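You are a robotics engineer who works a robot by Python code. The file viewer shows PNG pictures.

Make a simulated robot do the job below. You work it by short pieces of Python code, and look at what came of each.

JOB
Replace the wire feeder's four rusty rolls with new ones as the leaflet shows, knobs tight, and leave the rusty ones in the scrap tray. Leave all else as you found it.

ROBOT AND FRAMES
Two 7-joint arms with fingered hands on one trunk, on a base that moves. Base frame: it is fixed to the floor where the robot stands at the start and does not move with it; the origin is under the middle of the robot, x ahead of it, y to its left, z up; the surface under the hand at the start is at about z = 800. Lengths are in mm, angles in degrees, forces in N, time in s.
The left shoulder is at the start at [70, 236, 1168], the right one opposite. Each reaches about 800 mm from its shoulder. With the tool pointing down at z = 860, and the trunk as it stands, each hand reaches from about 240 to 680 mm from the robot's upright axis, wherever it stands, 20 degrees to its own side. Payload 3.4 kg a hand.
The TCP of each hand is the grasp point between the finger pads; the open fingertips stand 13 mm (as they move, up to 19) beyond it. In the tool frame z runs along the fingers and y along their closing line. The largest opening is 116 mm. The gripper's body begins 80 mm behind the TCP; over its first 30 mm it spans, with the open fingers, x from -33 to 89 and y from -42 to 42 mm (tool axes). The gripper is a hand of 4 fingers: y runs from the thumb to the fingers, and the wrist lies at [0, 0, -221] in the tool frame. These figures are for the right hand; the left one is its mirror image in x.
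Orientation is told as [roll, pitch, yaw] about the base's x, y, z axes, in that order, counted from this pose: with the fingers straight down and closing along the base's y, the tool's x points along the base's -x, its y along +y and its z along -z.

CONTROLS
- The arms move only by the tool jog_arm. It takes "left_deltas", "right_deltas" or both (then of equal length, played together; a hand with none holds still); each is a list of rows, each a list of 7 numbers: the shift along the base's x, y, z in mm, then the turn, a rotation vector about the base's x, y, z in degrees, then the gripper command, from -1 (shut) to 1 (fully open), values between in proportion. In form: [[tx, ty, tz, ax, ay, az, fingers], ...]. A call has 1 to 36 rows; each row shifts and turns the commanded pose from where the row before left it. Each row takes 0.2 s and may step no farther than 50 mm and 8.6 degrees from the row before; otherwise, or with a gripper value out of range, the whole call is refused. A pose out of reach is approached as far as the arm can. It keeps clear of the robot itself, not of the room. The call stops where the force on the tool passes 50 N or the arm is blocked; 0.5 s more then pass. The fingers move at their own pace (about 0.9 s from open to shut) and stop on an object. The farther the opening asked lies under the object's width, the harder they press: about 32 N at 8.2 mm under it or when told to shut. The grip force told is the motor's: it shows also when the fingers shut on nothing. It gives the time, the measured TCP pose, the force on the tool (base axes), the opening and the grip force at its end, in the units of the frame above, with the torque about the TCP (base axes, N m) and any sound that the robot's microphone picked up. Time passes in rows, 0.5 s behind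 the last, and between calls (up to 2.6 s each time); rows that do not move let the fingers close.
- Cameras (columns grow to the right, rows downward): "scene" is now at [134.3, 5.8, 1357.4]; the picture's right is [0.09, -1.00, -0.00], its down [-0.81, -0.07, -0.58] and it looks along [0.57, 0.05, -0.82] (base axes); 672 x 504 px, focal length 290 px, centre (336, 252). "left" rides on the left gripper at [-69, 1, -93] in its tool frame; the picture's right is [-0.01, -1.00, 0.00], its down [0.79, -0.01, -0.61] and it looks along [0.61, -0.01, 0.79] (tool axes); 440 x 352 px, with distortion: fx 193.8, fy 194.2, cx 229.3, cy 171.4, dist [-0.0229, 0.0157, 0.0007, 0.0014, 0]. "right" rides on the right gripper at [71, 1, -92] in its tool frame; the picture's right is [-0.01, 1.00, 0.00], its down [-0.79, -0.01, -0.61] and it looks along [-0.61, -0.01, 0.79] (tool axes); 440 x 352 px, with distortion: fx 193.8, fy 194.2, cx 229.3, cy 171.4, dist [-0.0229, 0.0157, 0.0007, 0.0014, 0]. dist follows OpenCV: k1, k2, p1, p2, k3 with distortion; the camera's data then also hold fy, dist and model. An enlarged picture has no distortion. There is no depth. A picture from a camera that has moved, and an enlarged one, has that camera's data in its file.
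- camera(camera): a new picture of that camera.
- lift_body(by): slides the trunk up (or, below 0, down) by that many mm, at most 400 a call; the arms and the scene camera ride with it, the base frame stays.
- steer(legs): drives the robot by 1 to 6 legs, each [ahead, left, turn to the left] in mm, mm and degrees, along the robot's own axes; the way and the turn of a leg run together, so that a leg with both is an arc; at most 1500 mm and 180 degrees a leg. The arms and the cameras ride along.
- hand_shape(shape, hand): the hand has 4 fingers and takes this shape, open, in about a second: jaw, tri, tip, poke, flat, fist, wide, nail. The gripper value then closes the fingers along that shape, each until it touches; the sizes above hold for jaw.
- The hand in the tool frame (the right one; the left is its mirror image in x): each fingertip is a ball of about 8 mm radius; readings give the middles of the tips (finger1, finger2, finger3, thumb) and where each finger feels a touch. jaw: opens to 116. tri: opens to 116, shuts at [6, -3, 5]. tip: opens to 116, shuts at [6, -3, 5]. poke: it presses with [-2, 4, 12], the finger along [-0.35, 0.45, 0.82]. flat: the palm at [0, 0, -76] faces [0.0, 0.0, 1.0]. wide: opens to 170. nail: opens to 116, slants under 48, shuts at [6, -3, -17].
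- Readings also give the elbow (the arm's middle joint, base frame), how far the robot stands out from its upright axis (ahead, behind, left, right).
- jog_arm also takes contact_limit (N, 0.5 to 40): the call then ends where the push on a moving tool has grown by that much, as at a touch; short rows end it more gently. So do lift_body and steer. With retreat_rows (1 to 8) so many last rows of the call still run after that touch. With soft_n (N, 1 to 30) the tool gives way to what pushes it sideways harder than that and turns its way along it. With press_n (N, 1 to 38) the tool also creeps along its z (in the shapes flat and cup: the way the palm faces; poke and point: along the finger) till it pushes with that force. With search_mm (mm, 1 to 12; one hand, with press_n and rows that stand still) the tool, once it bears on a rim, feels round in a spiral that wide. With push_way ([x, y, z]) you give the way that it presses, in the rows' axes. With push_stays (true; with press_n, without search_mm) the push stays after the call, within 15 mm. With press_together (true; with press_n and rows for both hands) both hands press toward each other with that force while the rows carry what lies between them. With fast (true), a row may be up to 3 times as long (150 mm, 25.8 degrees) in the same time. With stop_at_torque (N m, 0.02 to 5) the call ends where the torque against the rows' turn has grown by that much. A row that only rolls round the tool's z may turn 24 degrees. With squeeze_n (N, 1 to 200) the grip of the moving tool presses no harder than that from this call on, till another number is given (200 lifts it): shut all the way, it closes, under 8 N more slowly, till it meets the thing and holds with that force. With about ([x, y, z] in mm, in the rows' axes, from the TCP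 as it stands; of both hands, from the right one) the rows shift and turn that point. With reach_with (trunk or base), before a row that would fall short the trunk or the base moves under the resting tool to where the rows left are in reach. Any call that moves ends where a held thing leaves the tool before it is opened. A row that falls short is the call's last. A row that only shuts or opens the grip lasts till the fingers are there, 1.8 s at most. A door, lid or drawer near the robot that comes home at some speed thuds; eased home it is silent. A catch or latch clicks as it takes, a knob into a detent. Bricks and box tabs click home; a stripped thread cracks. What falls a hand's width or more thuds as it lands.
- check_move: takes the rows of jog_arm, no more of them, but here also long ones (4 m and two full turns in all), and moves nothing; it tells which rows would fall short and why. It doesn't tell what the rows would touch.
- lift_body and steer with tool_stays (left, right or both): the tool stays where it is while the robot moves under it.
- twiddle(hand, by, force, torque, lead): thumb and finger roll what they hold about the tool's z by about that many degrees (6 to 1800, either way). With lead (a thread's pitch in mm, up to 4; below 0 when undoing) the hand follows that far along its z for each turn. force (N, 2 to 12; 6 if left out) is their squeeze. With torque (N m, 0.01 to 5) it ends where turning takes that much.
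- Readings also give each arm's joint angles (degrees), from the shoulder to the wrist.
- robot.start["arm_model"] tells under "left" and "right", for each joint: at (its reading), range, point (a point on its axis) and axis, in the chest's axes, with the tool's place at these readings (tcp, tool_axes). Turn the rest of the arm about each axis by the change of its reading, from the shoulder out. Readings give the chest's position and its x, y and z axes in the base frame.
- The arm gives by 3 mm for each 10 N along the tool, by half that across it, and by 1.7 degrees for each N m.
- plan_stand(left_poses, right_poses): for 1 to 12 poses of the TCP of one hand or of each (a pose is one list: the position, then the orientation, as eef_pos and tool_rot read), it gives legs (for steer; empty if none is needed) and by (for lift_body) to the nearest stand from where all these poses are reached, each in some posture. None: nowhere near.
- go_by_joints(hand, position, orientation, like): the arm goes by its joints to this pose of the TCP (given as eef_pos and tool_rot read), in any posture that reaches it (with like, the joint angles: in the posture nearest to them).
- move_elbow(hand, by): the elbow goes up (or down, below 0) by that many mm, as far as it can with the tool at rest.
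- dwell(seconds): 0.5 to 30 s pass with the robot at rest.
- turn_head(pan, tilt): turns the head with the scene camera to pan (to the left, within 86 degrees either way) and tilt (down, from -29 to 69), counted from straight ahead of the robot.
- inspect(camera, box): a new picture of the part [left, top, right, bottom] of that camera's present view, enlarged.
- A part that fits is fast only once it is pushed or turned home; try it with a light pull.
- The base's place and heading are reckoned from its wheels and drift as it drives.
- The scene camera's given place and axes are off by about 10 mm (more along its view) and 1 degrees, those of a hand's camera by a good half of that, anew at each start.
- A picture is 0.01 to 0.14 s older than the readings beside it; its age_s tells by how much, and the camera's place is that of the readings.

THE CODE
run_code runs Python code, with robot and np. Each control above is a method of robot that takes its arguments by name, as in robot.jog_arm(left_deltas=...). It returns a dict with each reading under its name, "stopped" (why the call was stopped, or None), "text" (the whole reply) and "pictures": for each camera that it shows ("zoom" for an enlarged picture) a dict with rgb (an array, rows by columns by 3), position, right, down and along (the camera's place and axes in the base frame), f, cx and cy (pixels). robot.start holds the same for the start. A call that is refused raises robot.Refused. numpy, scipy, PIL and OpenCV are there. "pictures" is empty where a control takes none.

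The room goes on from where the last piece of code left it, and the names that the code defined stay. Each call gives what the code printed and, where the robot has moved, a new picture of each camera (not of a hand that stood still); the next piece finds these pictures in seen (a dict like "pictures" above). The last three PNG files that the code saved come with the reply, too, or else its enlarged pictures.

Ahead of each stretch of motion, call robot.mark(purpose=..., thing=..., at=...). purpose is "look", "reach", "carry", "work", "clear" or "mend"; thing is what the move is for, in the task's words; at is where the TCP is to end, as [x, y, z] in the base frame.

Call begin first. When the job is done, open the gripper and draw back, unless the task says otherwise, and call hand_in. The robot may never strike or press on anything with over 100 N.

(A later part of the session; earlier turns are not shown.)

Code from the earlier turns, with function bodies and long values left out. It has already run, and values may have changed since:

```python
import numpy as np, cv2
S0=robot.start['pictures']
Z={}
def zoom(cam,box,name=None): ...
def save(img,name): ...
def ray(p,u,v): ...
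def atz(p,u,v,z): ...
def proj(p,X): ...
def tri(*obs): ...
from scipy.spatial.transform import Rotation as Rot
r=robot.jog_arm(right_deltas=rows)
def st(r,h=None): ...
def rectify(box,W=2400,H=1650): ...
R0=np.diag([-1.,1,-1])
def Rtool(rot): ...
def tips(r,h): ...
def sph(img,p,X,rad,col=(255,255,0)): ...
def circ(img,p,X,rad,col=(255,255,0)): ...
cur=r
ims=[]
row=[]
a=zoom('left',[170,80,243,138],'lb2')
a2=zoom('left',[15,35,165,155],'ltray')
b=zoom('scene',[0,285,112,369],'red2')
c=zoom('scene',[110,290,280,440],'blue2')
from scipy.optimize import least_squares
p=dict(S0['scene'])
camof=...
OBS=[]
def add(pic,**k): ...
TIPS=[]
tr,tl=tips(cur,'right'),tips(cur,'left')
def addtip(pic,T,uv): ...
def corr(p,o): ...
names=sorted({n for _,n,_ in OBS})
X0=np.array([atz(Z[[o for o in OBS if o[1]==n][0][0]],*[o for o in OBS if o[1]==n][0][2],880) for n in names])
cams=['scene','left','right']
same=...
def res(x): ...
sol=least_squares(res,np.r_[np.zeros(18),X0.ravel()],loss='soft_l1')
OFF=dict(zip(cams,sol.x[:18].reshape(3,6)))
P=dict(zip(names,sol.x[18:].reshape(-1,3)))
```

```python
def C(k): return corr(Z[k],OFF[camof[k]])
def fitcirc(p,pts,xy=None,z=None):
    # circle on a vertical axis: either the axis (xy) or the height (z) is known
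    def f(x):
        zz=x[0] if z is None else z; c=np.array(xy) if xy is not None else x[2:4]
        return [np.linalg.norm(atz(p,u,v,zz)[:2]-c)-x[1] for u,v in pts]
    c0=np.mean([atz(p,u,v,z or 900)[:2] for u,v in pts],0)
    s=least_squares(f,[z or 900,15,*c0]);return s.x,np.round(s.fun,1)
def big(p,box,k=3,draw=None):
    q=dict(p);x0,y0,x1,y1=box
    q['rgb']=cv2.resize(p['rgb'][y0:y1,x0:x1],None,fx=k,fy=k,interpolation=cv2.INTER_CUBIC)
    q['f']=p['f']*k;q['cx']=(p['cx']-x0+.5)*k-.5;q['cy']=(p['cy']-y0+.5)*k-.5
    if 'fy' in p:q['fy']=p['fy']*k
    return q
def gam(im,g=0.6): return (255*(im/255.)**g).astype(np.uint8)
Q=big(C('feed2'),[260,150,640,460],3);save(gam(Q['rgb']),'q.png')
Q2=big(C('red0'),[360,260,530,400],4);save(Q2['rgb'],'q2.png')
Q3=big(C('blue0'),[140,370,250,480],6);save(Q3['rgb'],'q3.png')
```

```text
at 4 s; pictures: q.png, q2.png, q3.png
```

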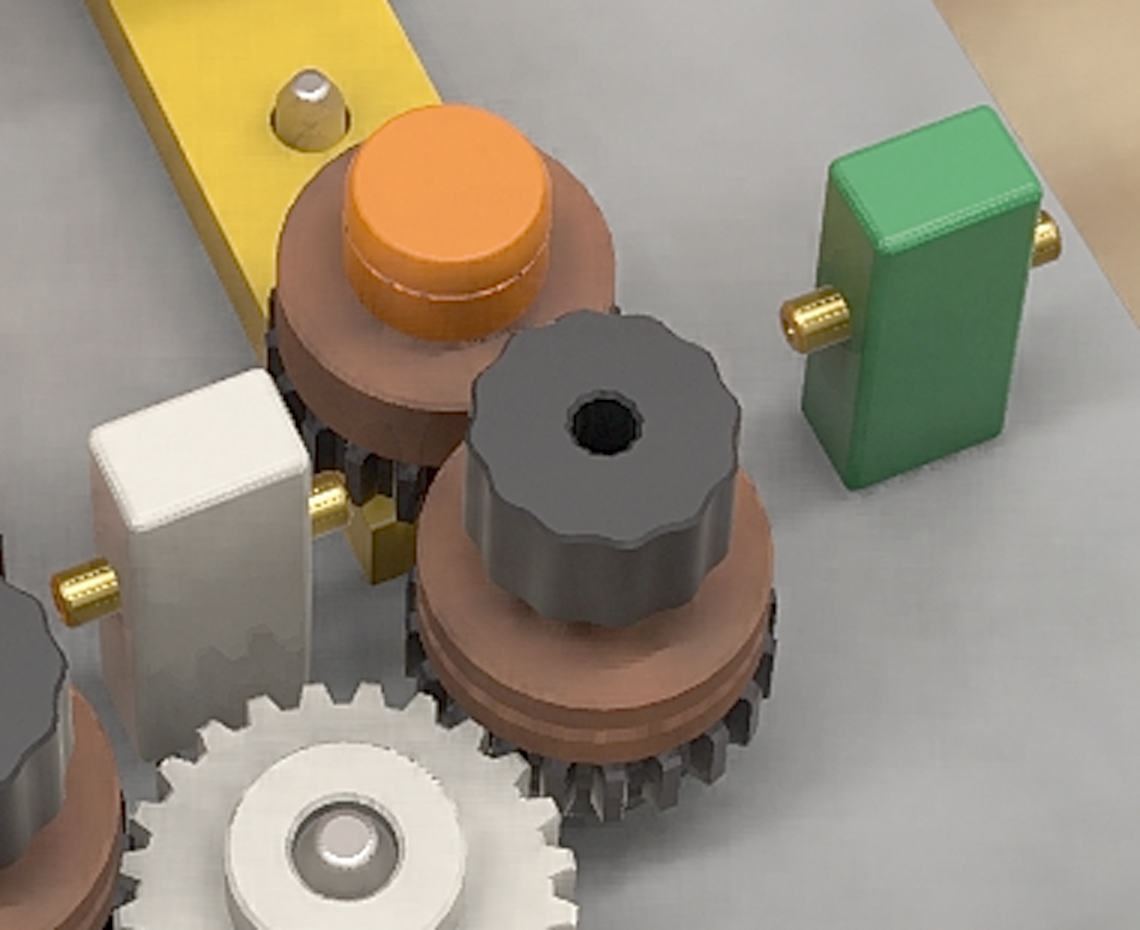

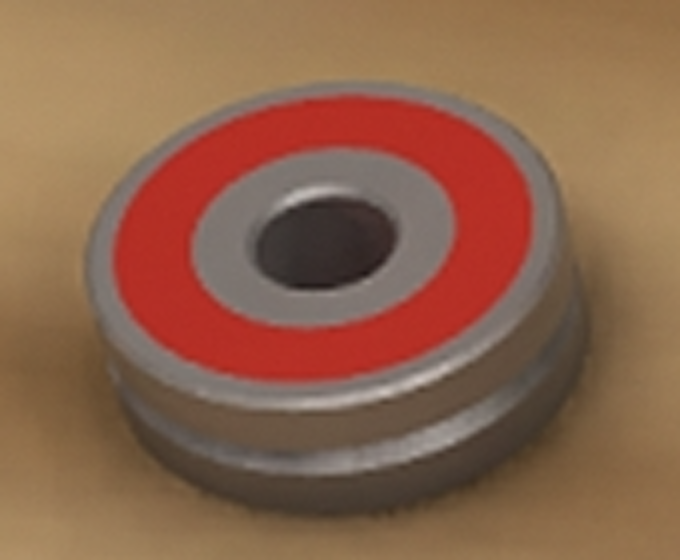

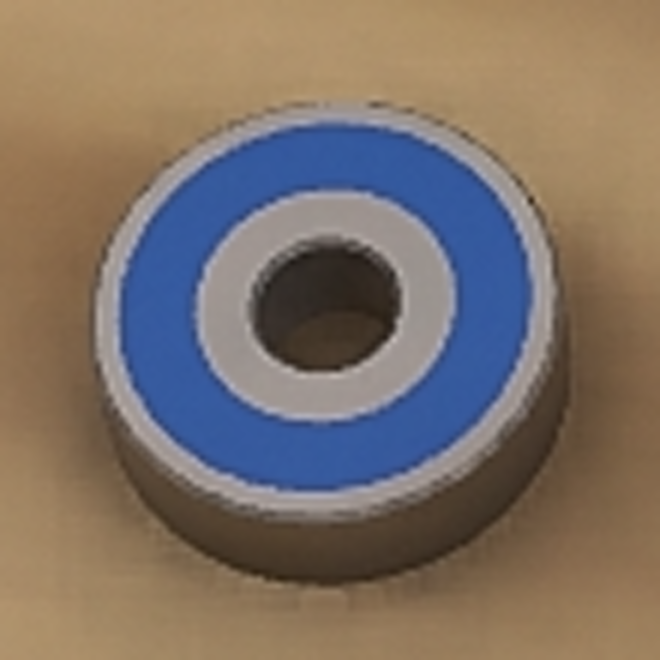

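```python
kx=atz(Q,605,423,929.3);ox=atz(Q,447,182,919.5);print(kx,ox)
print('knob top',fitcirc(Q,[(470,420),(742,420),(610,545),(600,310)],xy=kx[:2]))
print('knob hole',fitcirc(Q,[(568,423),(643,423),(605,456),(605,390)],xy=kx[:2]))
print('knob bottom',fitcirc(Q,[(466,515),(490,575),(545,615),(615,625),(690,600),(728,555)],xy=kx[:2]))
print('drive top',fitcirc(Q,[(418,560),(440,635),(520,697),(600,711),(700,680),(773,560),(755,485),(440,485)],xy=kx[:2]))
print('drive bot',fitcirc(Q,[(420,620),(450,700),(520,751),(595,765),(700,730),(765,650)],xy=kx[:2]))
print('cap top',fitcirc(Q,[(347,185),(550,185),(447,263),(447,104)],xy=ox[:2]))
print('cap mid',fitcirc(Q,[(350,250),(400,291),(447,299),(500,285),(547,235)],xy=ox[:2]))
print('cap bot',fitcirc(Q,[(346,270),(390,327),(445,341),(510,320),(547,270)],xy=ox[:2]))
print('press top',fitcirc(Q,[(277,270),(300,190),(616,265),(590,185),(320,360),(440,411)],xy=ox[:2]))
print('press bot',fitcirc(Q,[(280,345),(320,420),(380,457),(430,465)],xy=ox[:2]))
print('blue top',fitcirc(Q3,[(93,320),(330,99),(562,300),(320,520)],z=816.7))
c=fitcirc(Q3,[(93,320),(330,99),(562,300),(320,520)],z=816.7)[0][2:]
print('blue ring',fitcirc(Q3,[(119,315),(330,122),(533,300),(320,492)],z=816.7),fitcirc(Q3,[(196,310),(330,189),(457,300),(322,421)],z=816.7))
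print('blue bore',fitcirc(Q3,[(252,310),(330,240),(403,302),(325,372)],z=816.7))
print('blue bot',[(z,np.linalg.norm(atz(Q3,325,585,z)[:2]-c).round(1)) for z in (803,805,807)])
print('red top',fitcirc(Q2,[(85,262),(345,80),(562,205),(300,410)],z=816.7))
c=fitcirc(Q2,[(85,262),(345,80),(562,205),(300,410)],z=816.7)[0][2:]
print('red ring',fitcirc(Q2,[(113,262),(345,95),(533,212),(300,382)],z=816.7))
print('red bot',[(z,np.linalg.norm(atz(Q2,330,517,z)[:2]-c).round(1)) for z in (803,805,807)])
print('guide base',atz(Q,852,490,870.8),atz(Q,1003,432,870.8),atz(Q,803,412,870.8))
for z in (912,916,920): print('guide top',z,atz(Q,880,250,z),atz(Q,1042,190,z),atz(Q,830,168,z))
for z in (895,903,908): print('gear',z,atz(Q,345,838,z),atz(Q,345,822,z),atz(Q,230,840,z),atz(Q,463,830,z))
s=corr(S0['scene'],OFF['scene'])
print('tray',[atz(s,u,v,830) for u,v in [(183,230),(261,244),(243,297),(149,277)]])
print('bench edge',[atz(s,u,v,804.7) for u,v in [(110,311),(400,388),(640,452),(248,125)]])
L0=corr(S0['left'],OFF['left'])
print('column',[ray(L0,u,v) for u,v in [(235,168),(240,270)]])
```

```text
[ 354.63 -217.    929.3 ] [ 392.59 -223.35  919.5 ]
knob top (array([ 928.9 ,   13.44,  369.48, -228.57]), array([-0.1,  0.2, -0. , -0. ]))
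knob hole (array([ 918.98,    7.13,  369.46, -228.54]), array([ 0.1,  0.8, -4.3,  3.4]))
knob bottom (array([ 914.21,   13.69,  354.87, -216.52]), array([-0.2,  0. ,  0. , -0.1,  0.1,  0.2]))
drive top (array([ 905.4 ,   18.09,  353.4 , -214.53]), array([ 0.1,  0.6,  0.2, -0.1, -0.5, -0.1,  0.3, -0.5]))
drive bot (array([ 894.93,   18.08,  344.16, -207.53]), array([-0.2,  0.3,  0.2, -0. , -0.5,  0.2]))
cap top (array([ 898.9 ,   16.18,  403.64, -231.06]), array([  1.3,   2.2, -12.2,   8.7]))
cap mid (array([ 914.48,   11.13,  394.  , -224.91]), array([ 0.2,  0.2, -0. , -0.3, -0.1]))
cap bot (array([ 906.42,   10.88,  390.5 , -222.46]), array([-0.1,  0.1,  0.1, -0.2,  0.1]))
press top (array([ 904.91,   18.27,  394.65, -222.15]), array([-0.3, -0.3,  0. ,  0.4, -0.1,  0.3]))
press bot (array([ 893.16,   17.9 ,  383.79, -206.08]), array([-0. ,  0.1,  0.1, -0.2]))
blue top (array([816.7 ,  17.97, 408.61, 102.85]), array([-0.1,  0.1, -0.1,  0.1]))
blue ring (array([816.7 ,  15.83, 408.73, 102.99]), array([-0.,  0., -0.,  0.])) (array([816.7 ,   9.95, 408.76, 102.96]), array([ 0., -0.,  0., -0.]))
blue bore (array([816.7 ,   5.71, 408.62, 102.87]), array([ 0.1, -0.1,  0.1, -0.1]))
blue bot [(803, np.float64(16.8)), (805, np.float64(17.7)), (807, np.float64(18.7))]
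red top (array([816.7 ,  18.06, 704.76, 256.52]), array([-0.1,  0.1, -0.1,  0.1]))
red ring (array([816.7 ,  15.79, 705.39, 256.75]), array([ 0., -0.,  0., -0.]))
red bot [(803, np.float64(15.3)), (805, np.float64(17.4)), (807, np.float64(19.5))]
guide base [ 362.64 -258.25  870.8 ] [ 359.67 -276.91  870.8 ] [ 373.64 -259.54  870.8 ]
guide top 912 [ 365.41 -260.27  912.  ] [ 362.36 -279.41  912.  ] [ 376.66 -261.97  912.  ]
guide top 916 [ 363.37 -258.38  916.  ] [ 360.35 -277.36  916.  ] [ 374.52 -260.06  916.  ]
guide top 920 [ 361.33 -256.5   920.  ] [ 358.33 -275.3   920.  ] [ 372.38 -258.16  920.  ]
gear 895 [ 346.18 -181.4   895.  ] [ 347.65 -182.33  895.  ] [ 352.1  -171.56  895.  ] [ 340.64 -191.85  895.  ]
gear 903 [ 342.56 -179.07  903.  ] [ 344.   -179.99  903.  ] [ 348.38 -169.4   903.  ] [ 337.11 -189.35  903.  ]
gear 908 [ 340.3  -177.62  908.  ] [ 341.73 -178.53  908.  ] [ 346.06 -168.05  908.  ] [ 334.91 -187.79  908.  ]
tray [array([540.87, 412.47, 830.  ]), array([515.28, 217.43, 830.  ]), array([379.63, 222.28, 830.  ]), array([408.96, 433.88, 830.  ])]
bench edge [array([337.24, 496.99, 804.7 ]), array([240.32, -92.32, 804.7 ]), array([ 178.44, -466.08,  804.7 ]), array([1034.16,  391.69,  804.7 ])]
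column [(array([ 583.05,   51.17, 1239.1 ]), array([-0.6 , -0.04, -0.8 ])), (array([ 583.05,   51.17, 1239.1 ]), array([-0.91, -0.06, -0.42]))]
at 4 s; pictures: none, as the robot has not moved
```

```python
robot.mark(purpose='reach',thing='orange cap',at=[392,-223,919])
r=robot.hand_shape(shape='tip',hand='right');cur=r
print(r['text'])
LP=[[767,352,816,0,0,30],[705,257,816,0,0,30],[615,15,816,0,0,0],[409,103,816,0,0,0],[460,320,830,0,0,0],[365,-147,907,0,0,108],[354,-217,907,0,0,54],[403,-152,907,0,0,-9],[392,-223,907,0,0,-9],[354,-217,970,0,0,54]]
RP=[[365,-147,930,0,0,-9],[354,-217,930,0,0,-9],[403,-152,920,0,0,-9],[392,-223,920,0,0,-9],[330,-400,820,0,0,-9]]
print(robot.plan_stand(left_poses=LP,right_poses=RP))
```

```text
clock: 4.6
left_eef_pos: [515.0, 49.7, 1149.2]
left_tool_rot: [0.1, 0.2, 0.0]
left_force: [0.7, 1.2, -0.8]
left_torque: [-0.01, 0.0, 0.01]
left_opening: 116.1
left_gripper_force: 0.0
left_shape: jaw
left_fingertips: [[-19.1, 65.9, 5.1], [18.9, 66.1, 4.3], [19.4, -65.4, 4.4], [-19.0, -66.4, 4.8]]
left_joint angles: [112.5, 12.6, -86.3, 63.5, -73.6, 107.1, -35.9]
left_elbow: [323.3, 267.1, 1277.7]
right_eef_pos: [259.3, -389.4, 1049.2]
right_tool_rot: [0.0, 0.0, 0.0]
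right_force: [-0.2, 0.2, -0.3]
right_torque: [-0.01, -0.01, -0.02]
right_opening: 115.9
right_gripper_force: 0.0
right_shape: tip
right_fingertips: [[19.4, 66.5, 5.0], [-19.6, 65.2, 4.2], [-19.0, -65.7, 4.8], [18.7, -66.6, 4.7]]
right_joint angles: [51.2, 128.4, -38.7, 137.6, -60.8, 85.1, 108.5]
right_elbow: [-38.6, -461.1, 1285.1]
trunk travel left (down, up): [-675.0, 265.0]
robot x, y, heading: [-3.5, -1.6, 0.1]
stands out: [610.0, 263.0, 333.0, 536.0]
chest position: [1.9, -1.5, 1167.7]
chest axes: [[1.0, 0.0, -0.0019], [0.0, 1.0, 0.0012], [0.0019, -0.0012, 1.0]]
head pan, tilt: [-31.9, 45.1]
{'stopped': None, 'text': 'legs: [[150.0, 0.0, 0.0], [0.0, 0.0, -30.0]]\nby: 100.0', 'legs': [[150.0, 0.0, 0.0], [0.0, 0.0, -30.0]], 'by': 100.0, 'pictures': {}}
at 5 s; pictures: scene
```

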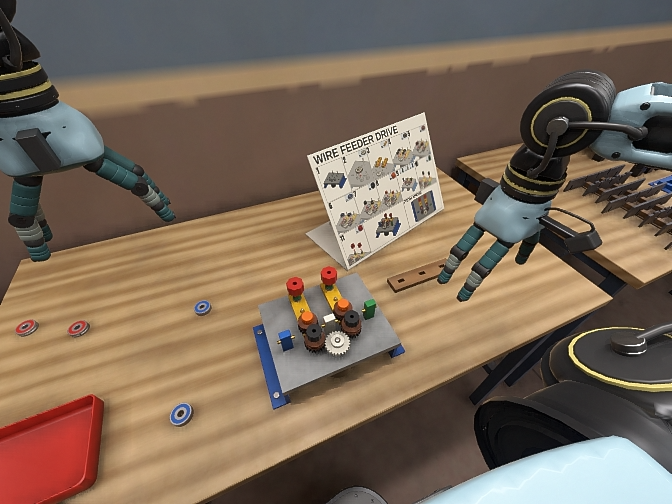

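```python
AM=robot.start['arm_model']
def fk(h,q):
    m=AM[h];R=np.eye(3);t=np.zeros(3);el=None
    for i in range(7):
        a=np.array(m['axis'][i]);a/=np.linalg.norm(a);pt=np.array(m['point'][i])
        if i==3: el=R@pt+t
        Ri=Rot.from_rotvec(a*np.radians(q[i]-m['at'][i])).as_matrix()
        t=R@(pt-Ri@pt)+t;R=R@Ri
    return R@np.array(m['tcp'])+t,R@np.array(m['tool_axes']).T,el
print(fk('right',cur['right_joint angles'])[0]+cur['chest position'])
for j4 in (2,10,20,30,60,120,130,140,144):
    q=list(AM['left']['at']);q[3]=j4;p_,R_t,_=fk('left',q);print(j4,np.linalg.norm(p_-221*R_t[:,2]-AM['left']['point'][1]).round(),end='; ')
def rel(p,s):
    x,y,h,l=s;c,sn=np.cos(np.radians(h)),np.sin(np.radians(h));dx,dy=p[0]-x,p[1]-y
    return [c*dx+sn*dy-3.5,-sn*dx+c*dy-1.6,p[2]-l,p[3],p[4],p[5]-h]
print()
for s in [(135,0,-27,80),(125,10,-25,80),(120,20,-22,70),(110,20,-20,50),(130,30,-20,80),(120,0,-25,60)]:
    lp=[rel(p,s) for p in LP];rp=[rel(p,s) for p in RP]
    print(s,robot.plan_stand(left_poses=lp,right_poses=rp)['text'].replace('\n',' '))
    print('  L',[int(np.linalg.norm(np.array(p[:3])+[0,0,221]-[70,236,1168])) for p in lp],' R',[int(np.linalg.norm(np.array(p[:3])+[0,0,221]-[70,-236,1168])) for p in rp])
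```

```text
[ 257.75 -388.85 1050.74]
2 578.0; 10 580.0; 20 578.0; 30 572.0; 60 528.0; 120 339.0; 130 297.0; 140 253.0; 144 234.0; 
(135, 0, -27, 80) legs: [] by: 0.0
  L [533, 456, 406, 245, 286, 351, 415, 363, 427, 402]  R [303, 278, 339, 317, 351]
(125, 10, -25, 80) legs: [[0.0, 75.0, 0.0], [0.0, 0.0, -15.0]] by: 0.0
  L [543, 467, 425, 257, 287, 369, 432, 382, 445, 419]  R [301, 279, 338, 318, 356]
(120, 20, -22, 70) legs: [] by: 0.0
  L [547, 474, 440, 264, 282, 386, 450, 401, 463, 439]  R [289, 268, 326, 307, 349]
(110, 20, -20, 50) legs: [[75.0, 75.0, 0.0], [0.0, 0.0, -30.0]] by: 100.0
  L [554, 481, 447, 260, 279, 390, 454, 406, 469, 445]  R [285, 263, 322, 303, 339]
(130, 30, -20, 80) legs: [[0.0, 0.0, -15.0]] by: 0.0
  L [544, 475, 449, 277, 282, 402, 466, 417, 479, 454]  R [273, 254, 310, 293, 348]
(120, 0, -25, 60) legs: [] by: 0.0
  L [543, 465, 415, 240, 282, 354, 418, 369, 432, 408]  R [303, 278, 339, 317, 343]
at 5 s; pictures: scene
```

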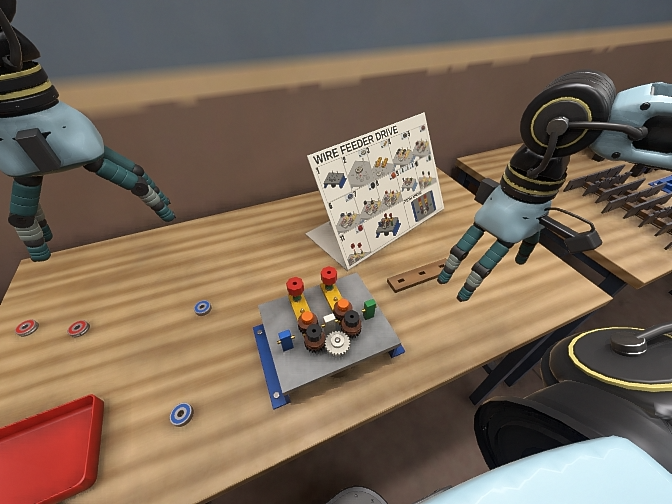

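```python
import time
def ok(h,p,s):
    a=robot.plan_stand(**{h+'_poses':[rel(p,s)]});return a['legs']==[] and a['by']==0
t0=time.time()
for s in [(135,0,-27,80),(125,10,-25,80),(140,0,-30,100),(130,-10,-28,90)]:
    bad=[]
    for h,PP in (('left',LP),('right',RP)):
        for i,p in enumerate(PP):
            for d in ([0,0,0],[15,0,0],[-15,0,0],[0,0,60]):
                q=list(np.array(p,float)+np.r_[d,0,0,0])
                if not ok(h,q,s): bad.append((h,i,d))
    print(s,bad,time.time()-t0)
    if time.time()-t0>40:break
```

```text
(135, 0, -27, 80) [('left', 0, [0, 0, 0]), ('left', 0, [15, 0, 0]), ('left', 0, [-15, 0, 0]), ('left', 0, [0, 0, 60]), ('left', 1, [15, 0, 0]), ('left', 3, [0, 0, 60])] 18.624213933944702
(125, 10, -25, 80) [('left', 0, [0, 0, 0]), ('left', 0, [15, 0, 0]), ('left', 0, [-15, 0, 0]), ('left', 0, [0, 0, 60]), ('left', 1, [15, 0, 0]), ('left', 3, [0, 0, 60])] 35.710694313049316
(140, 0, -30, 100) [('left', 0, [0, 0, 0]), ('left', 0, [15, 0, 0]), ('left', 0, [-15, 0, 0]), ('left', 0, [0, 0, 60]), ('left', 3, [0, 0, 60])] 52.352416038513184
at 5 s; pictures: scene
```

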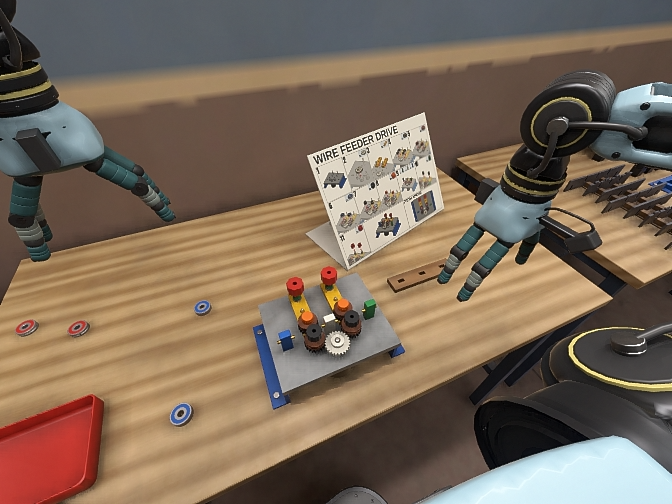

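```python
def ik(h,pos,rot,q0,chest):
    m=AM[h];lo,hi=np.array(m['range']).T;Rt=Rtool(rot)
    def f(q):
        p_,R_t,_=fk(h,q);return np.r_[p_+chest-pos,Rot.from_matrix(R_t@Rt.T).as_rotvec()*300,(q-q0)*0.003]
    s=least_squares(f,np.clip(q0,lo+2,hi-2),bounds=(lo+1,hi-1));return s.x.round(),np.linalg.norm(s.fun[:6]).round(1)
def path(p0,rot0,p1,rot1,g0=1,g1=None,n=None,step=45,astep=8):
    d=np.array(p1,float)-p0
    if abs(rot0[0])+abs(rot0[1])+abs(rot1[0])+abs(rot1[1])<3: 
        rv=np.array([0,0,rot1[2]-rot0[2]],float)
    else: rv=np.degrees(Rot.from_matrix(Rtool(rot1)@Rtool(rot0).T).as_rotvec())
    n=n or max(1,int(np.ceil(max(np.linalg.norm(d)/step,np.linalg.norm(rv)/astep))))
    g1=g0 if g1 is None else g1
    return [[*(d/n),*(rv/n),g1] for i in range(n)]
ch=np.array(cur['chest position'])
for s in [(135,0,-27,80),(150,0,-30,100),(150,10,-28,80)]:
    for i in (0,1,3):
        p=rel(LP[i],s);print(s,i,np.round(p),ik('left',np.array(p[:3]),p[3:],np.array(cur['left_joint angles']),ch))
        print(robot.check_move(left_deltas=path(cur['left_eef_pos'],cur['left_tool_rot'],p[:3],p[3:]))['text'].split('\nleft fingertips')[0])
        print(robot.plan_stand(left_poses=[p])['text'])
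```

```text
(135, 0, -27, 80) 0 [400. 599. 736.   0.   0.  57.] (array([  70.,   72., -108.,   57.,  -73.,   56.,  -52.]), np.float64(0.0))
every row is in reach
legs: [[75.0, 75.0, 0.0]]
by: 0.0
(135, 0, -27, 80) 1 [388. 486. 736.   0.   0.  57.] (array([  78.,   79., -115.,   88.,  -91.,   53.,  -23.]), np.float64(0.0))
every row is in reach
legs: []
by: 0.0
(135, 0, -27, 80) 3 [194. 215. 736.   0.   0.  27.] (array([  62.,   69., -122.,  142., -146.,   67.,   25.]), np.float64(0.0))
left hand would fall short: row 11 (row 11: joint 4 at its end (1 is at the shoulder); short by 21.0 mm and 1.0 degrees; another posture of the arm reaches the last pose; with reach_with the robot looks for a place from which the rows are in reach)
legs: []
by: 0.0
(150, 0, -30, 100) 0 [355. 612. 716.   0.   0.  60.] (array([  68.,   77., -113.,   61.,  -70.,   50.,  -52.]), np.float64(0.0))
every row is in reach
legs: [[75.0, 75.0, 0.0]]
by: 0.0
(150, 0, -30, 100) 1 [349. 498. 716.   0.   0.  60.] (array([  76.,   83., -118.,   90.,  -93.,   48.,  -21.]), np.float64(0.0))
every row is in reach
legs: []
by: 0.0
(150, 0, -30, 100) 3 [169. 217. 716.   0.   0.  30.] (array([  56.,   69., -124.,  140., -154.,   65.,   31.]), np.float64(0.0))
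left hand would fall short: row 10, 11, 12 (row 10: joint 4 at its end (1 is at the shoulder); short by 32.0 mm and 2.0 degrees; another posture of the arm reaches the last pose; with reach_with the robot looks for a place from which the rows are in reach)
legs: []
by: 0.0
(150, 10, -28, 80) 0 [381. 590. 736.   0.   0.  58.] (array([  73.,   77., -112.,   65.,  -76.,   54.,  -48.]), np.float64(0.0))
every row is in reach
legs: [[75.0, 75.0, 0.0]]
by: 0.0
(150, 10, -28, 80) 1 [371. 477. 736.   0.   0.  58.] (array([  79.,   82., -116.,   93.,  -94.,   53.,  -19.]), np.float64(0.0))
every row is in reach
legs: []
by: 0.0
(150, 10, -28, 80) 3 [182. 202. 736.   0.   0.  28.] (array([  60.,   67., -122.,  143., -149.,   69.,   30.]), np.float64(0.0))
left hand would fall short: row 10, 11, 12, 13 (row 10: joint 4 at its end (1 is at the shoulder); short by 11.0 mm and 1.0 degrees; another posture of the arm reaches the last pose; with reach_with the robot looks for a place from which the rows are in reach)
legs: []
by: 0.0
at 5 s; pictures: scene
```

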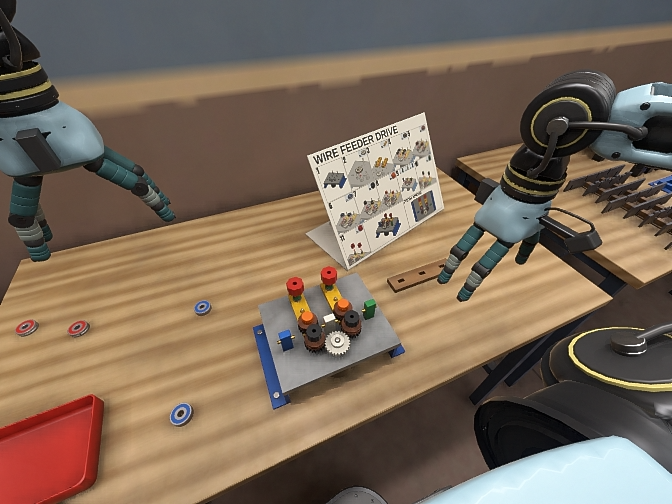

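```python
LP[4]=[485,320,825,0,0,0]
for s in [(65,130,-38,50),(77,117,-35,50)]:
    lp=[rel(p,s) for p in LP];rp=[rel(p,s) for p in RP]
    print(s,robot.plan_stand(left_poses=lp,right_poses=rp)['text'].replace('\n',' '))
    for p in lp:
        print(np.round(p),ik('left',np.array(p[:3]),p[3:],np.array(cur['left_joint angles']),ch),robot.check_move(left_deltas=path(cur['left_eef_pos'],cur['left_tool_rot'],p[:3],p[3:]))['text'].split('\nleft fingertips')[0][:150])
    for p in rp:
        print(np.round(p),robot.check_move(right_deltas=path(cur['right_eef_pos'],cur['right_tool_rot'],p[:3],p[3:]))['text'].split('\nright fingertips')[0][:200])
```

```text
(65, 130, -38, 50) legs: [[225.0, 0.0, 0.0]] by: 100.0
[413. 606. 766.   0.   0.  68.] (array([  74.,   73., -107.,   56.,  -75.,   61.,  -42.]), np.float64(0.0)) every row is in reach
[423. 493. 766.   0.   0.  68.] (array([  80.,   76., -111.,   82.,  -88.,   59.,  -15.]), np.float64(0.0)) every row is in reach
[501. 246. 766.   0.   0.  38.] (array([  78.,   45., -106.,   84.,  -96.,   65.,  -10.]), np.float64(0.0)) every row is in reach
[284. 189. 766.   0.   0.  38.] (array([  71.,   61., -112.,  133., -125.,   70.,   28.]), np.float64(0.0)) every row is in reach
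[210. 407. 775.   0.   0.  38.] (array([  78.,  114., -121.,  134., -118.,   57.,  -25.]), np.float64(0.0)) every row is in reach
[403. -35. 857.   0.   0. 146.] (array([  79.,   11.,  -95.,   93., -101.,   84.,  139.]), np.float64(0.0)) every row is in reach
[438. -97. 857.   0.   0.  92.] (array([  86.,   -5., -102.,   70.,  -90.,   78.,   78.]), np.float64(0.0)) every row is in reach
[436. -16. 857.   0.   0.  29.] (array([  86.,   12., -101.,   88.,  -93.,   78.,   16.]), np.float64(0.0)) every row is in reach
[472. -78. 857.   0.   0.  29.] (array([  85.,   -4., -102.,   65.,  -89.,   78.,    8.]), np.float64(0.0)) every row is in reach
[438. -97. 920.   0.   0.  92.] (array([  95.,   -4., -101.,   73.,  -82.,   81.,   78.]), np.float64(0.0)) every row is in reach
[403. -35. 880.   0.   0.  29.] every row is in reach
[438. -97. 880.   0.   0.  29.] every row is in reach
[436. -16. 870.   0.   0.  29.] every row is in reach
[472. -78. 870.   0.   0.  29.] every row is in reach
[ 532. -256.  770.    0.    0.   29.] every row is in reach
(77, 117, -35, 50) legs: [[150.0, 0.0, 0.0]] by: 100.0
[427. 587. 766.   0.   0.  65.] (array([  75.,   71., -107.,   58.,  -77.,   61.,  -41.]), np.float64(0.0)) every row is in reach
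[431. 473. 766.   0.   0.  65.] (array([  80.,   74., -111.,   84.,  -89.,   60.,  -15.]), np.float64(0.0)) every row is in reach
[496. 223. 766.   0.   0.  35.] (array([  78.,   43., -106.,   85.,  -97.,   66.,   -9.]), np.float64(0.0)) every row is in reach
[276. 177. 766.   0.   0.  35.] (array([  70.,   58., -112.,  134., -126.,   71.,   28.]), np.float64(0.0)) every row is in reach
[214. 399. 775.   0.   0.  35.] (array([  78.,  113., -121.,  134., -119.,   58.,  -26.]), np.float64(0.0)) every row is in reach
[384. -53. 857.   0.   0. 143.] (array([  78.,    8.,  -94.,   94., -102.,   85.,  140.]), np.float64(0.0)) every row is in reach
[ 415. -116.  857.    0.    0.   89.] (array([  86.,   -8., -102.,   72.,  -91.,   78.,   79.]), np.float64(0.0)) every row is in reach
[418. -35. 857.   0.   0.  26.] (array([  86.,    9., -101.,   90.,  -94.,   78.,   17.]), np.float64(0.0)) every row is in reach
[450. -99. 857.   0.   0.  26.] (array([  85.,   -7., -102.,   66.,  -89.,   78.,    9.]), np.float64(0.0)) every row is in reach
[ 415. -116.  920.    0.    0.   89.] (array([  95.,   -7., -101.,   74.,  -82.,   81.,   79.]), np.float64(0.0)) every row is in reach
[384. -53. 880.   0.   0.  26.] every row is in reach
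[ 415. -116.  880.    0.    0.   26.] every row is in reach
[418. -35. 870.   0.   0.  26.] every row is in reach
[450. -99. 870.   0.   0.  26.] every row is in reach
[ 500. -280.  770.    0.    0.   26.] every row is in reach
at 5 s; pictures: scene
```

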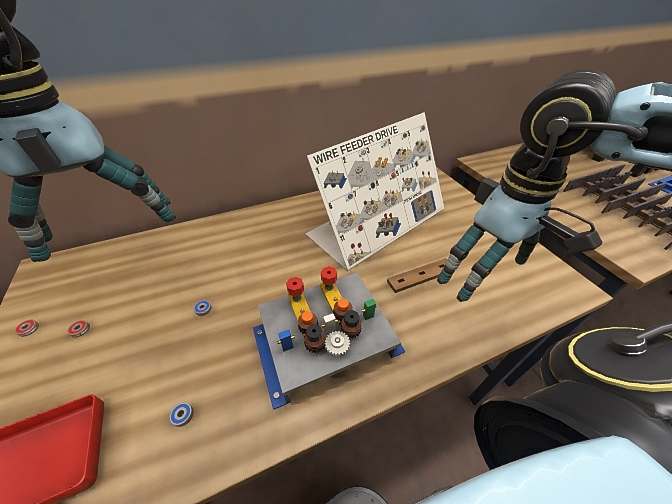

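```python
th=np.radians(-37.1);V=np.array([[np.sin(th),-(1-np.cos(th))],[1-np.cos(th),np.sin(th)]])/th
leg=np.linalg.solve(V,[75.5,123.6]);print(leg)
robot.mark(purpose='reach',thing='wire feeder',at=[392,-223,960])
r=robot.lift_body(by=50)
r=robot.steer(legs=[[float(leg[0]),float(leg[1]),-37.1]]);print(r['stopped'])
r=robot.turn_head(pan=14,tilt=56);cur=r
print(r['text'])
```

```text
[ 32.83 143.69]
None
clock: 9.6
left_eef_pos: [515.5, -146.6, 1199.5]
left_tool_rot: [0.2, 0.0, -37.0]
left_force: [0.4, 0.3, 1.2]
left_torque: [-0.04, 0.0, -0.05]
left_opening: 116.1
left_gripper_force: 0.1
left_shape: jaw
left_fingertips: [[-19.1, 65.9, 5.1], [18.9, 66.1, 4.3], [19.4, -65.4, 4.4], [-19.0, -66.4, 4.8]]
left_joint angles: [112.5, 12.6, -86.2, 63.5, -73.6, 107.2, -35.9]
left_elbow: [493.5, 141.7, 1324.0]
right_eef_pos: [47.6, -343.3, 1098.7]
right_tool_rot: [0.2, 0.1, -37.0]
right_force: [0.2, 0.3, -0.9]
right_torque: [-0.01, -0.04, 0.02]
right_opening: 115.9
right_gripper_force: 0.0
right_shape: tip
right_fingertips: [[19.4, 66.5, 5.0], [-19.6, 65.2, 4.2], [-19.0, -65.7, 4.8], [18.7, -66.6, 4.7]]
right_joint angles: [51.5, 128.3, -38.9, 137.7, -60.9, 85.3, 108.6]
right_elbow: [-233.4, -222.7, 1332.8]
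trunk travel left (down, up): [-725.0, 215.0]
robot x, y, heading: [72.3, 119.9, -36.8]
stands out: [610.0, 263.0, 333.0, 536.0]
chest position: [76.2, 119.9, 1218.3]
chest axes: [[0.7984, -0.6022, -0.0019], [0.6022, 0.7984, 0.0012], [0.0008, -0.0021, 1.0]]
head pan, tilt: [14.0, 56.0]
at 10 s; pictures: scene, right, left
```

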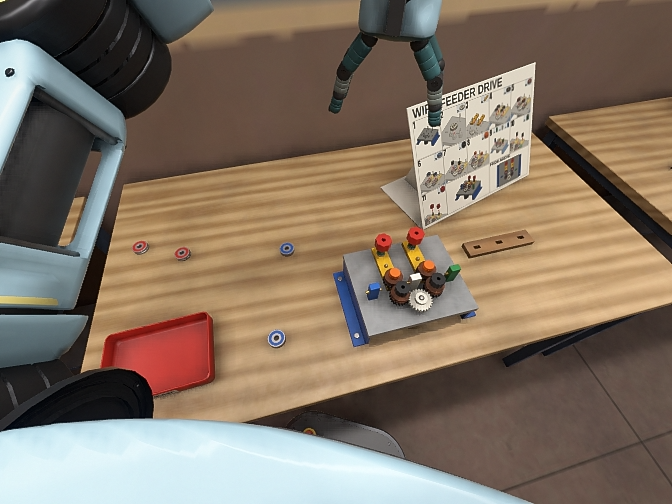

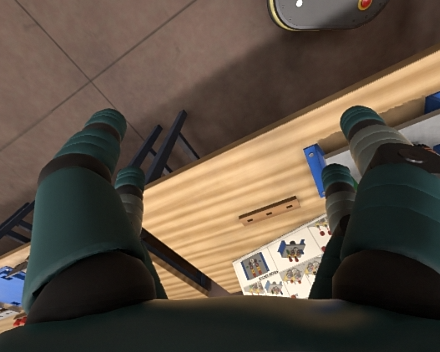

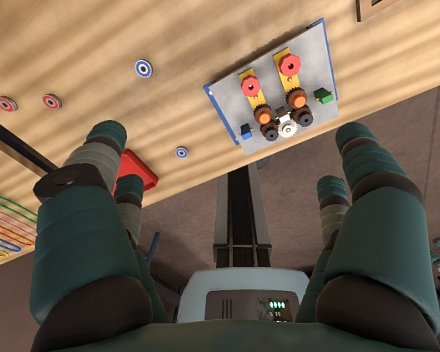

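```python
def zc(cam,box,name):
    p=zoom(cam,box,name);camof[name]=cam;return p
a=zc('scene',[360,222,472,316],'s3f');b=zc('scene',[325,225,495,352],'s3p')
c=zc('left',[232,48,342,146],'l3f');d=zc('left',[195,10,375,160],'l3p')
save(gam(a['rgb'],.8),'t1.png');save(b['rgb'],'t2.png')
save(np.hstack([cv2.resize(c['rgb'],None,fx=2,fy=2,interpolation=cv2.INTER_CUBIC)[:700],cv2.resize(d['rgb'],None,fx=2,fy=2,interpolation=cv2.INTER_CUBIC)[:700]]),'t3.png')
zc('scene',[110,210,222,294],'s3r');zc('scene',[240,235,352,355],'s3b')
zc('left',[0,75,73,133],'l3r');zc('left',[108,40,181,98],'l3b1');zc('left',[145,123,218,181],'l3b2')
def ring(p,X,col,r0=15.8,r1=9.95):
    # centre of the coloured ring on a roll's top, near the expected place X
    c=proj(p,X);s=p['f']/((np.array(X)-p['position'])@p['along'])
    im=p['rgb'].astype(float);m=(im[...,0]-np.maximum(im[...,1],im[...,2]))/(im[...,0]+5)>0.45 if col=='r' else (im[...,2]-im[...,0])/(im[...,2]+5)>0.25
    cs,hi=cv2.findContours(m.astype(np.uint8),cv2.RETR_CCOMP,cv2.CHAIN_APPROX_NONE)
    best=None
    for i,k in enumerate(cs):
        if hi[0][i][3]<0 and hi[0][i][2]>=0 and len(k)>30:
            e=cv2.fitEllipse(k);dd=np.linalg.norm(np.array(e[0])-c)/s
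            if dd<30 and 20<max(e[1])/s<60 and (best is None or dd<best[0]):best=(dd,k[:,0,:].astype(float))
    pts=np.array([atz(p,u,v,X[2])[:2] for u,v in best[1]])
    f=least_squares(lambda x:np.linalg.norm(pts-x[:2],axis=1)-x[2],[*pts.mean(0),15],loss='soft_l1',f_scale=.2)
    return proj(p,[*f.x[:2],X[2]]),f.x,np.std(f.fun)
for k,ns in [('s3r',['r1','r2']),('s3b',['b1','b2']),('l3r',['r1','r2']),('l3b1',['b1']),('l3b2',['b2'])]:
    for n in ns:
        try: print(k,n,ring(C(k),P[n],n[0]))
        except Exception as e: print(k,n,'fail',e)
```

```text
s3r r1 (array([175.39, 217.  ]), array([768.9 , 354.24,  15.59]), np.float64(0.1316497099658621))
s3r r2 (array([430.25, 255.58]), array([706.59, 258.62,  15.54]), np.float64(0.13413990407401286))
s3b b1 (array([296.58,  54.95]), array([617.23,  16.35,  15.64]), np.float64(0.1854003076112907))
s3b b2 (array([253.24, 432.04]), array([409.83, 104.95,  15.55]), np.float64(0.13375839287242414))
l3r r1 (array([ 32.69, 183.14]), array([767.6 , 353.9 ,  15.46]), np.float64(1.4050813830614606))
l3r r2 (array([299.41, 165.25]), array([705.76, 258.44,  15.56]), np.float64(0.12450144928209479))
l3b1 b1 (array([211.15, 174.84]), array([616.42,  16.16,  15.56]), np.float64(0.10812584623329399))
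l3b2 b2 (array([220.22, 182.94]), array([408.79, 106.2 ,  15.74]), np.float64(0.15294310350983772))
at 10 s; pictures: t1.png, t2.png, t3.png
```

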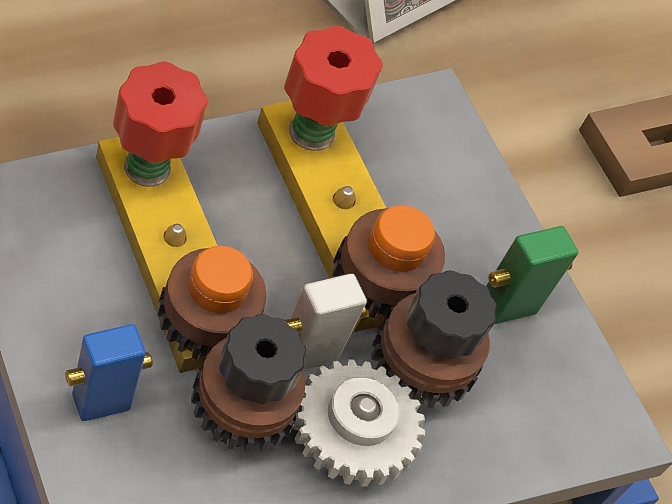

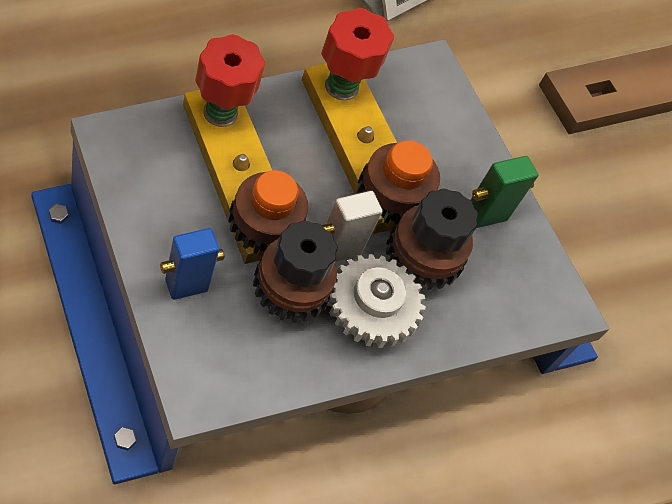

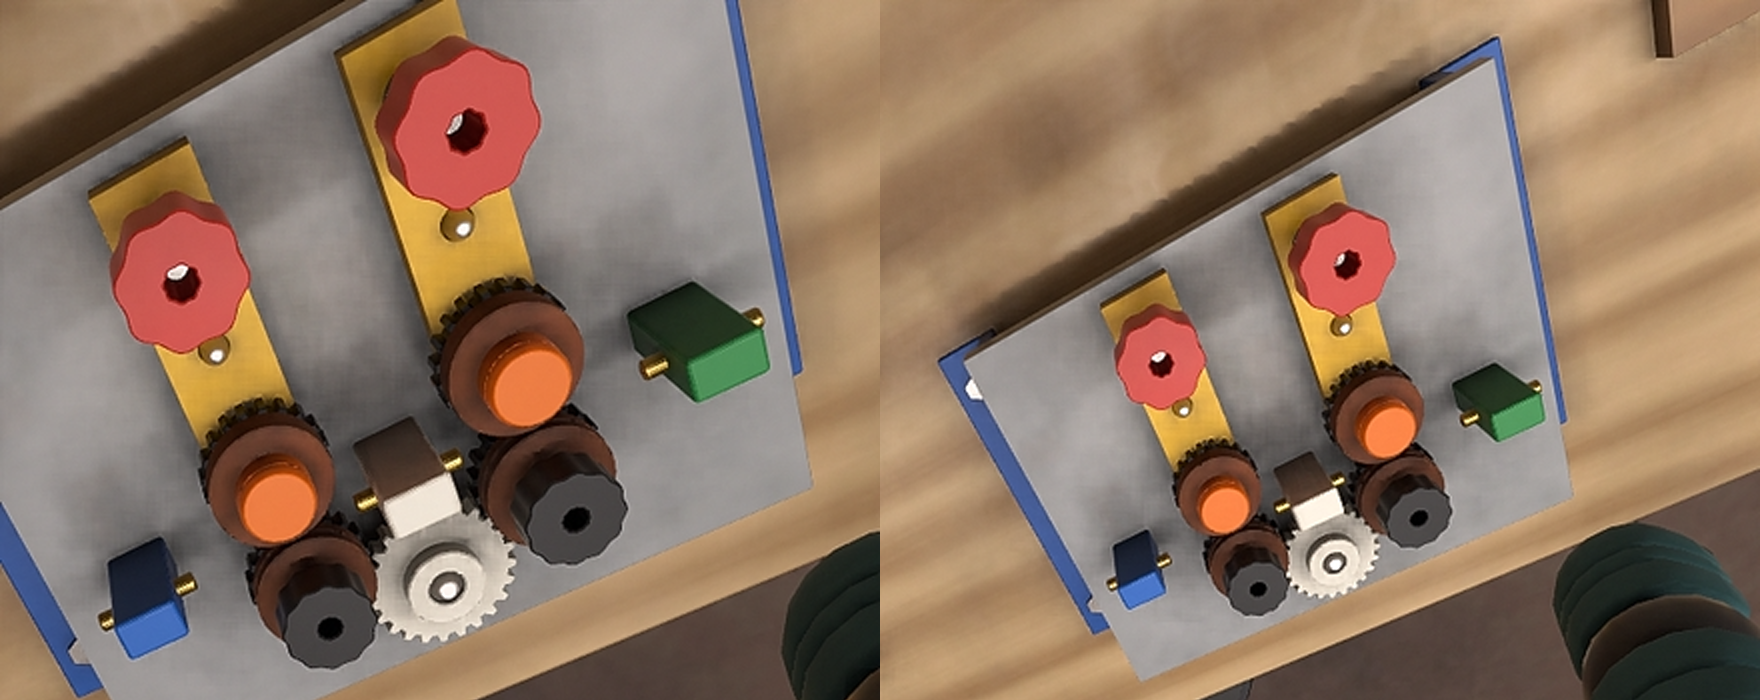

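```python
old=set(k for k in Z if k not in ('s3f','s3p','l3f','l3p','s3r','s3b','l3r','l3b1','l3b2'))
add('s3f',redL=(163,96),redR=(339,60),blkL=(266.5,348),blkR=(457.5,303.5),orL=(222,268),orR=(403,229),pivL=(176,229),pivR=(346.5,191.5))
add('s3p',cFL=(71,119),cFR=(446,40),cNR=(609,330),cNL=(174,440),bFL=(59,212),bNL=(125.5,438))
h2=lambda u,v,o=0:((u-o+.5)/2-.5,(v+.5)/2-.5)
add('l3f',redL=h2(181,285),redR=h2(467,131),blkL=h2(330,628),blkR=h2(576,518),orL=h2(279,508),orR=h2(528,388),pivL=h2(217,355),pivR=h2(461,228))
add('l3p',cFL=h2(968,361,880),cFR=h2(1492,60,880),cNR=h2(1573,494,880),cNL=h2(1141,680,880))
add('s3r',r1=(175.39,217),r2=(430.25,255.58));add('s3b',b1=(296.58,54.95),b2=(253.24,432.04));add('l3r',r2=(299.41,165.25));add('l3b1',b1=(211.15,174.84));add('l3b2',b2=(220.22,182.94))
def bundle(sig_shot=(0.5,0.12)):
    global OFF,P,SH
    names=sorted({n for _,n,_ in OBS});pics=sorted({o[0] for o in OBS}|{t[0] for t in TIPS})
    key=lambda k:(camof[k],)+tuple(np.round(Z[k]['position']/3))
    shots=sorted({key(k) for k in pics});ns=len(shots)
    def cam(k,O,S,T,tip=False):
        q=corr(Z[k],O[camof[k]]+(0 if tip and camof[k]!='scene' else S[shots.index(key(k))]))
        if k in old and not tip:
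            Rz=Rot.from_euler('z',T[2],degrees=True).as_matrix();q['position']=Rz@q['position']+[T[0],T[1],0]
            for a in ('right','down','along'):q[a]=Rz@q[a]
        return q
    def un(x): return dict(zip(cams,x[:18].reshape(3,6))),x[18:21],x[21:21+6*ns].reshape(-1,6),dict(zip(names,x[21+6*ns:].reshape(-1,3)))
    def res(x):
        O,T,S,Pp=un(x);e=[];Cc={k:cam(k,O,S,T) for k in {o[0] for o in OBS}};Ct={k:cam(k,O,S,T,True) for k in {t[0] for t in TIPS}}
        for pic,n,uv in OBS: e+=list((proj(Cc[pic],Pp[n])-uv)*np.linalg.norm(Pp[n]-Cc[pic]['position'])/Cc[pic]['f']/0.4)
        for pic,X,uv in TIPS: e+=list((proj(Ct[pic],X)-uv)*np.linalg.norm(X-Ct[pic]['position'])/Ct[pic]['f']/(2 if camof[pic]=='scene' else 1.0))
        for a,b in same: e.append((Pp[a][2]-Pp[b][2])/0.2)
        e+=list(O['scene']/[7,7,10,.8,.8,.8])+list(O['left']/[4,4,5,.5,.5,.5])+list(O['right']/[4,4,5,.5,.5,.5])+list(T/[5,5,.5])+list((S/np.repeat(sig_shot,3)).ravel())
        return np.array(e)
    x0=np.r_[np.ravel([OFF[c] for c in cams]),np.zeros(3+6*ns),np.ravel([P[n] for n in names])]
    s=least_squares(res,x0,loss='soft_l1',max_nfev=25);OFF,T,S,Pn=un(s.x);P.update(Pn);SH=dict(zip(shots,S))
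    print(OFF,T,'rms',np.sqrt(np.mean(s.fun[:2*len(OBS)]**2)),'max',np.abs(s.fun[:2*len(OBS)]).max());print(S);[print(n,P[n]) for n in names];print(s.fun[2*len(OBS):2*len(OBS)+2*len(TIPS)])
bundle()
```

```text
{'scene': array([-4.32,  2.37, -6.3 ,  0.35, -0.04,  0.12]), 'left': array([-0.53, -0.23,  1.49, -0.06, -0.12,  0.07]), 'right': array([-1.05,  6.56,  3.92, -0.24,  0.14,  0.36])} [ 0.41  1.44 -0.07] rms 1.377327832137785 max 8.143262648713874
[[-0.02  0.4  -0.19 -0.02  0.05  0.02]
 [ 0.24  0.03  0.04 -0.02 -0.02 -0.02]
 [-0.1  -0.3  -0.04  0.18 -0.02 -0.03]
 [ 0.07  0.29  0.4  -0.27  0.03  0.05]
 [-0.14  0.1   0.13  0.04  0.02  0.04]
 [ 0.05 -0.1  -0.61 -0.02 -0.02 -0.06]
 [ 0.06  0.01  0.29 -0.01 -0.    0.02]]
b1 [621.15  16.66 811.07]
b2 [411.78 105.63 811.09]
bFL [489.59 -72.15 810.02]
bNL [351.32 -50.39 810.03]
blkL [ 367.74 -146.37  925.99]
blkR [ 356.6  -217.52  925.95]
cFL [512.52 -89.17 867.68]
cFR [ 476.17 -316.22  867.88]
cNL [324.95 -59.69 867.67]
cNR [ 289.42 -286.49  867.62]
orL [ 405.28 -152.16  916.85]
orR [ 393.85 -222.76  916.77]
pivL [ 441.56 -157.79  886.69]
pivR [ 430.38 -229.2   886.69]
r1 [774.6  358.62 811.08]
r2 [711.63 261.84 811.06]
redL [ 475.38 -163.22  931.03]
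redR [ 464.05 -234.56  930.95]
[-0.95  0.13  0.32  0.21  1.39 -1.08 -0.46  0.93  0.09 -0.93  0.29  0.05
 -0.3  -0.84 -1.3   0.13  0.38 -1.33  0.3  -0.19  0.15 -0.36  0.22  0.11]
at 10 s; pictures: none, as the robot has not moved
```

```python
def G(w): return float(np.clip(-1+2*w/116.,-1,1))
GR={'left':1.0,'right':1.0}
def plan(h,wps,g=None,n=None,vmax=42,amax=7.5,rad=30,g_at=0.0,level=True):
    # wps: list of (x,y,z,yaw); smooth rows through them with rounded corners; the tool is kept upright
    p0=np.array(cur[h+'_eef_pos'],float);r0=cur[h+'_tool_rot']
    W=[np.r_[p0,r0[2]]]+[np.array(w,float) for w in wps];k=vmax/amax
    W=[w*[1,1,1,k] for w in W];pts=[W[0]]
    for i in range(1,len(W)-1):
        a,b,c=W[i-1:i+2];la,lc=np.linalg.norm(b-a),np.linalg.norm(c-b)
        ra=min(rad,la*.5);rc=min(rad,lc*.5);A=b+(a-b)/max(la,1e-6)*ra;Cc=b+(c-b)/max(lc,1e-6)*rc
        pts+=[(1-t)**2*A+2*t*(1-t)*b+t*t*Cc for t in np.linspace(0,1,12)]
    pts.append(W[-1]);pts=np.array(pts);d=np.diff(pts,axis=0)
    s=np.r_[0,np.cumsum(np.maximum(np.linalg.norm(d[:,:3],axis=1),np.abs(d[:,3]))+1e-9)];L=s[-1]
    def prof(n):
        w=np.minimum(1,np.minimum((np.arange(n)+1)/3.,(n-np.arange(n))/3.5));return w/w.sum()
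    if n is None:
        n=1
        while (prof(n)*L).max()>vmax:n+=1
    ss=np.r_[0,np.cumsum(prof(n))]*L
    Q=np.array([np.interp(ss,s,pts[:,j]) for j in range(4)]).T;D=np.diff(Q,axis=0)
    rows=[]
    g1=GR[h] if g is None else g
    for i,dd in enumerate(D):
        rows.append([*map(float,dd[:3]),0.,0.,float(dd[3]/k),g1 if i>=g_at*n else GR[h]])
    if level and max(abs(r0[0]),abs(r0[1]))>0.35:
        rv=np.degrees(Rot.from_matrix(Rtool([0,0,r0[2]])@Rtool(r0).T).as_rotvec());rows[0][3]=float(rv[0]);rows[0][4]=float(rv[1])
    return rows
def jog(show=True,**k):
    global cur
    r=robot.jog_arm(**k);cur=r
    for h in ('left','right'):
        if h+'_deltas' in k:
            GR[h]=k[h+'_deltas'][-1][6]
            if show: st(r,h)
    ex=[l for l in r['text'].split('\n') if not any(l.startswith(w) for w in ('clock','left_e','right_e','left_t','right_t','left_force:','right_force:','left_o','right_o','left_g','right_g','left_sh','right_sh','left_j','right_j','trunk tr','robot x','stands','chest','head','left_fingertips','right_fingertips'))]
    if show and ex: print('  |',' | '.join(ex))
    return r
def both(lw,rw,gl=None,gr=None,**k):
    n=max(len(plan('left',lw,**k)),len(plan('right',rw,**k)));return plan('left',lw,gl,n,**k),plan('right',rw,gr,n,**k)
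YAW=-9.0
lr,rr=both([(545,30,1070,30)],[(300,-250,1040,-15),(398,-220,975,YAW)],None,G(38),rad=80)
print(len(lr),robot.check_move(left_deltas=lr,right_deltas=rr)['text'])
robot.mark(purpose='reach',thing='right orange cap',at=[398,-220,975])
r=jog(left_deltas=lr,right_deltas=rr);print(r['right_fingertips'],r['right_joint angles'],r['chest position'])
```

```text
12 every row is in reach
left fingertips at the last pose, as now bent (base frame): [[528.0, 97.0, 1065.0], [495.0, 79.0, 1065.0], [561.0, -36.0, 1065.0], [594.0, -17.0, 1065.0]]
right fingertips at the last pose, as now bent (base frame): [[390.0, -153.0, 970.0], [427.0, -159.0, 970.0], [407.0, -289.0, 970.0], [369.0, -283.0, 970.0]]
left pos [544.8, 29.8, 1071.4] rot [0.1, -0.1, 30.1] F [-0.7, 0.1, -0.4] T [-0.01, 0.02, -0.04] open 116.1 grip 0.0 jaw
stopped None t 14.5
right pos [397.2, -222.9, 975.2] rot [0.4, 0.2, -9.1] F [0.5, 0.6, -0.5] T [0.03, 0.0, -0.02] open 37.5 grip 0.1 tip
stopped None t 14.5
  | left joints allow a turn about the tool's z of: [200.0, -140.0] | right joints allow a turn about the tool's z of: [40.0, -300.0]
[[19.2, 26.6, 4.7], [-19.1, 27.1, 4.8], [-19.1, -26.7, 5.4], [18.8, -27.0, 5.2]] [84.2, 30.7, -86.2, 97.9, -94.7, 91.4, 129.1] [78.4, 121.3, 1215.9]
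at 14 s; pictures: scene, right, left
```

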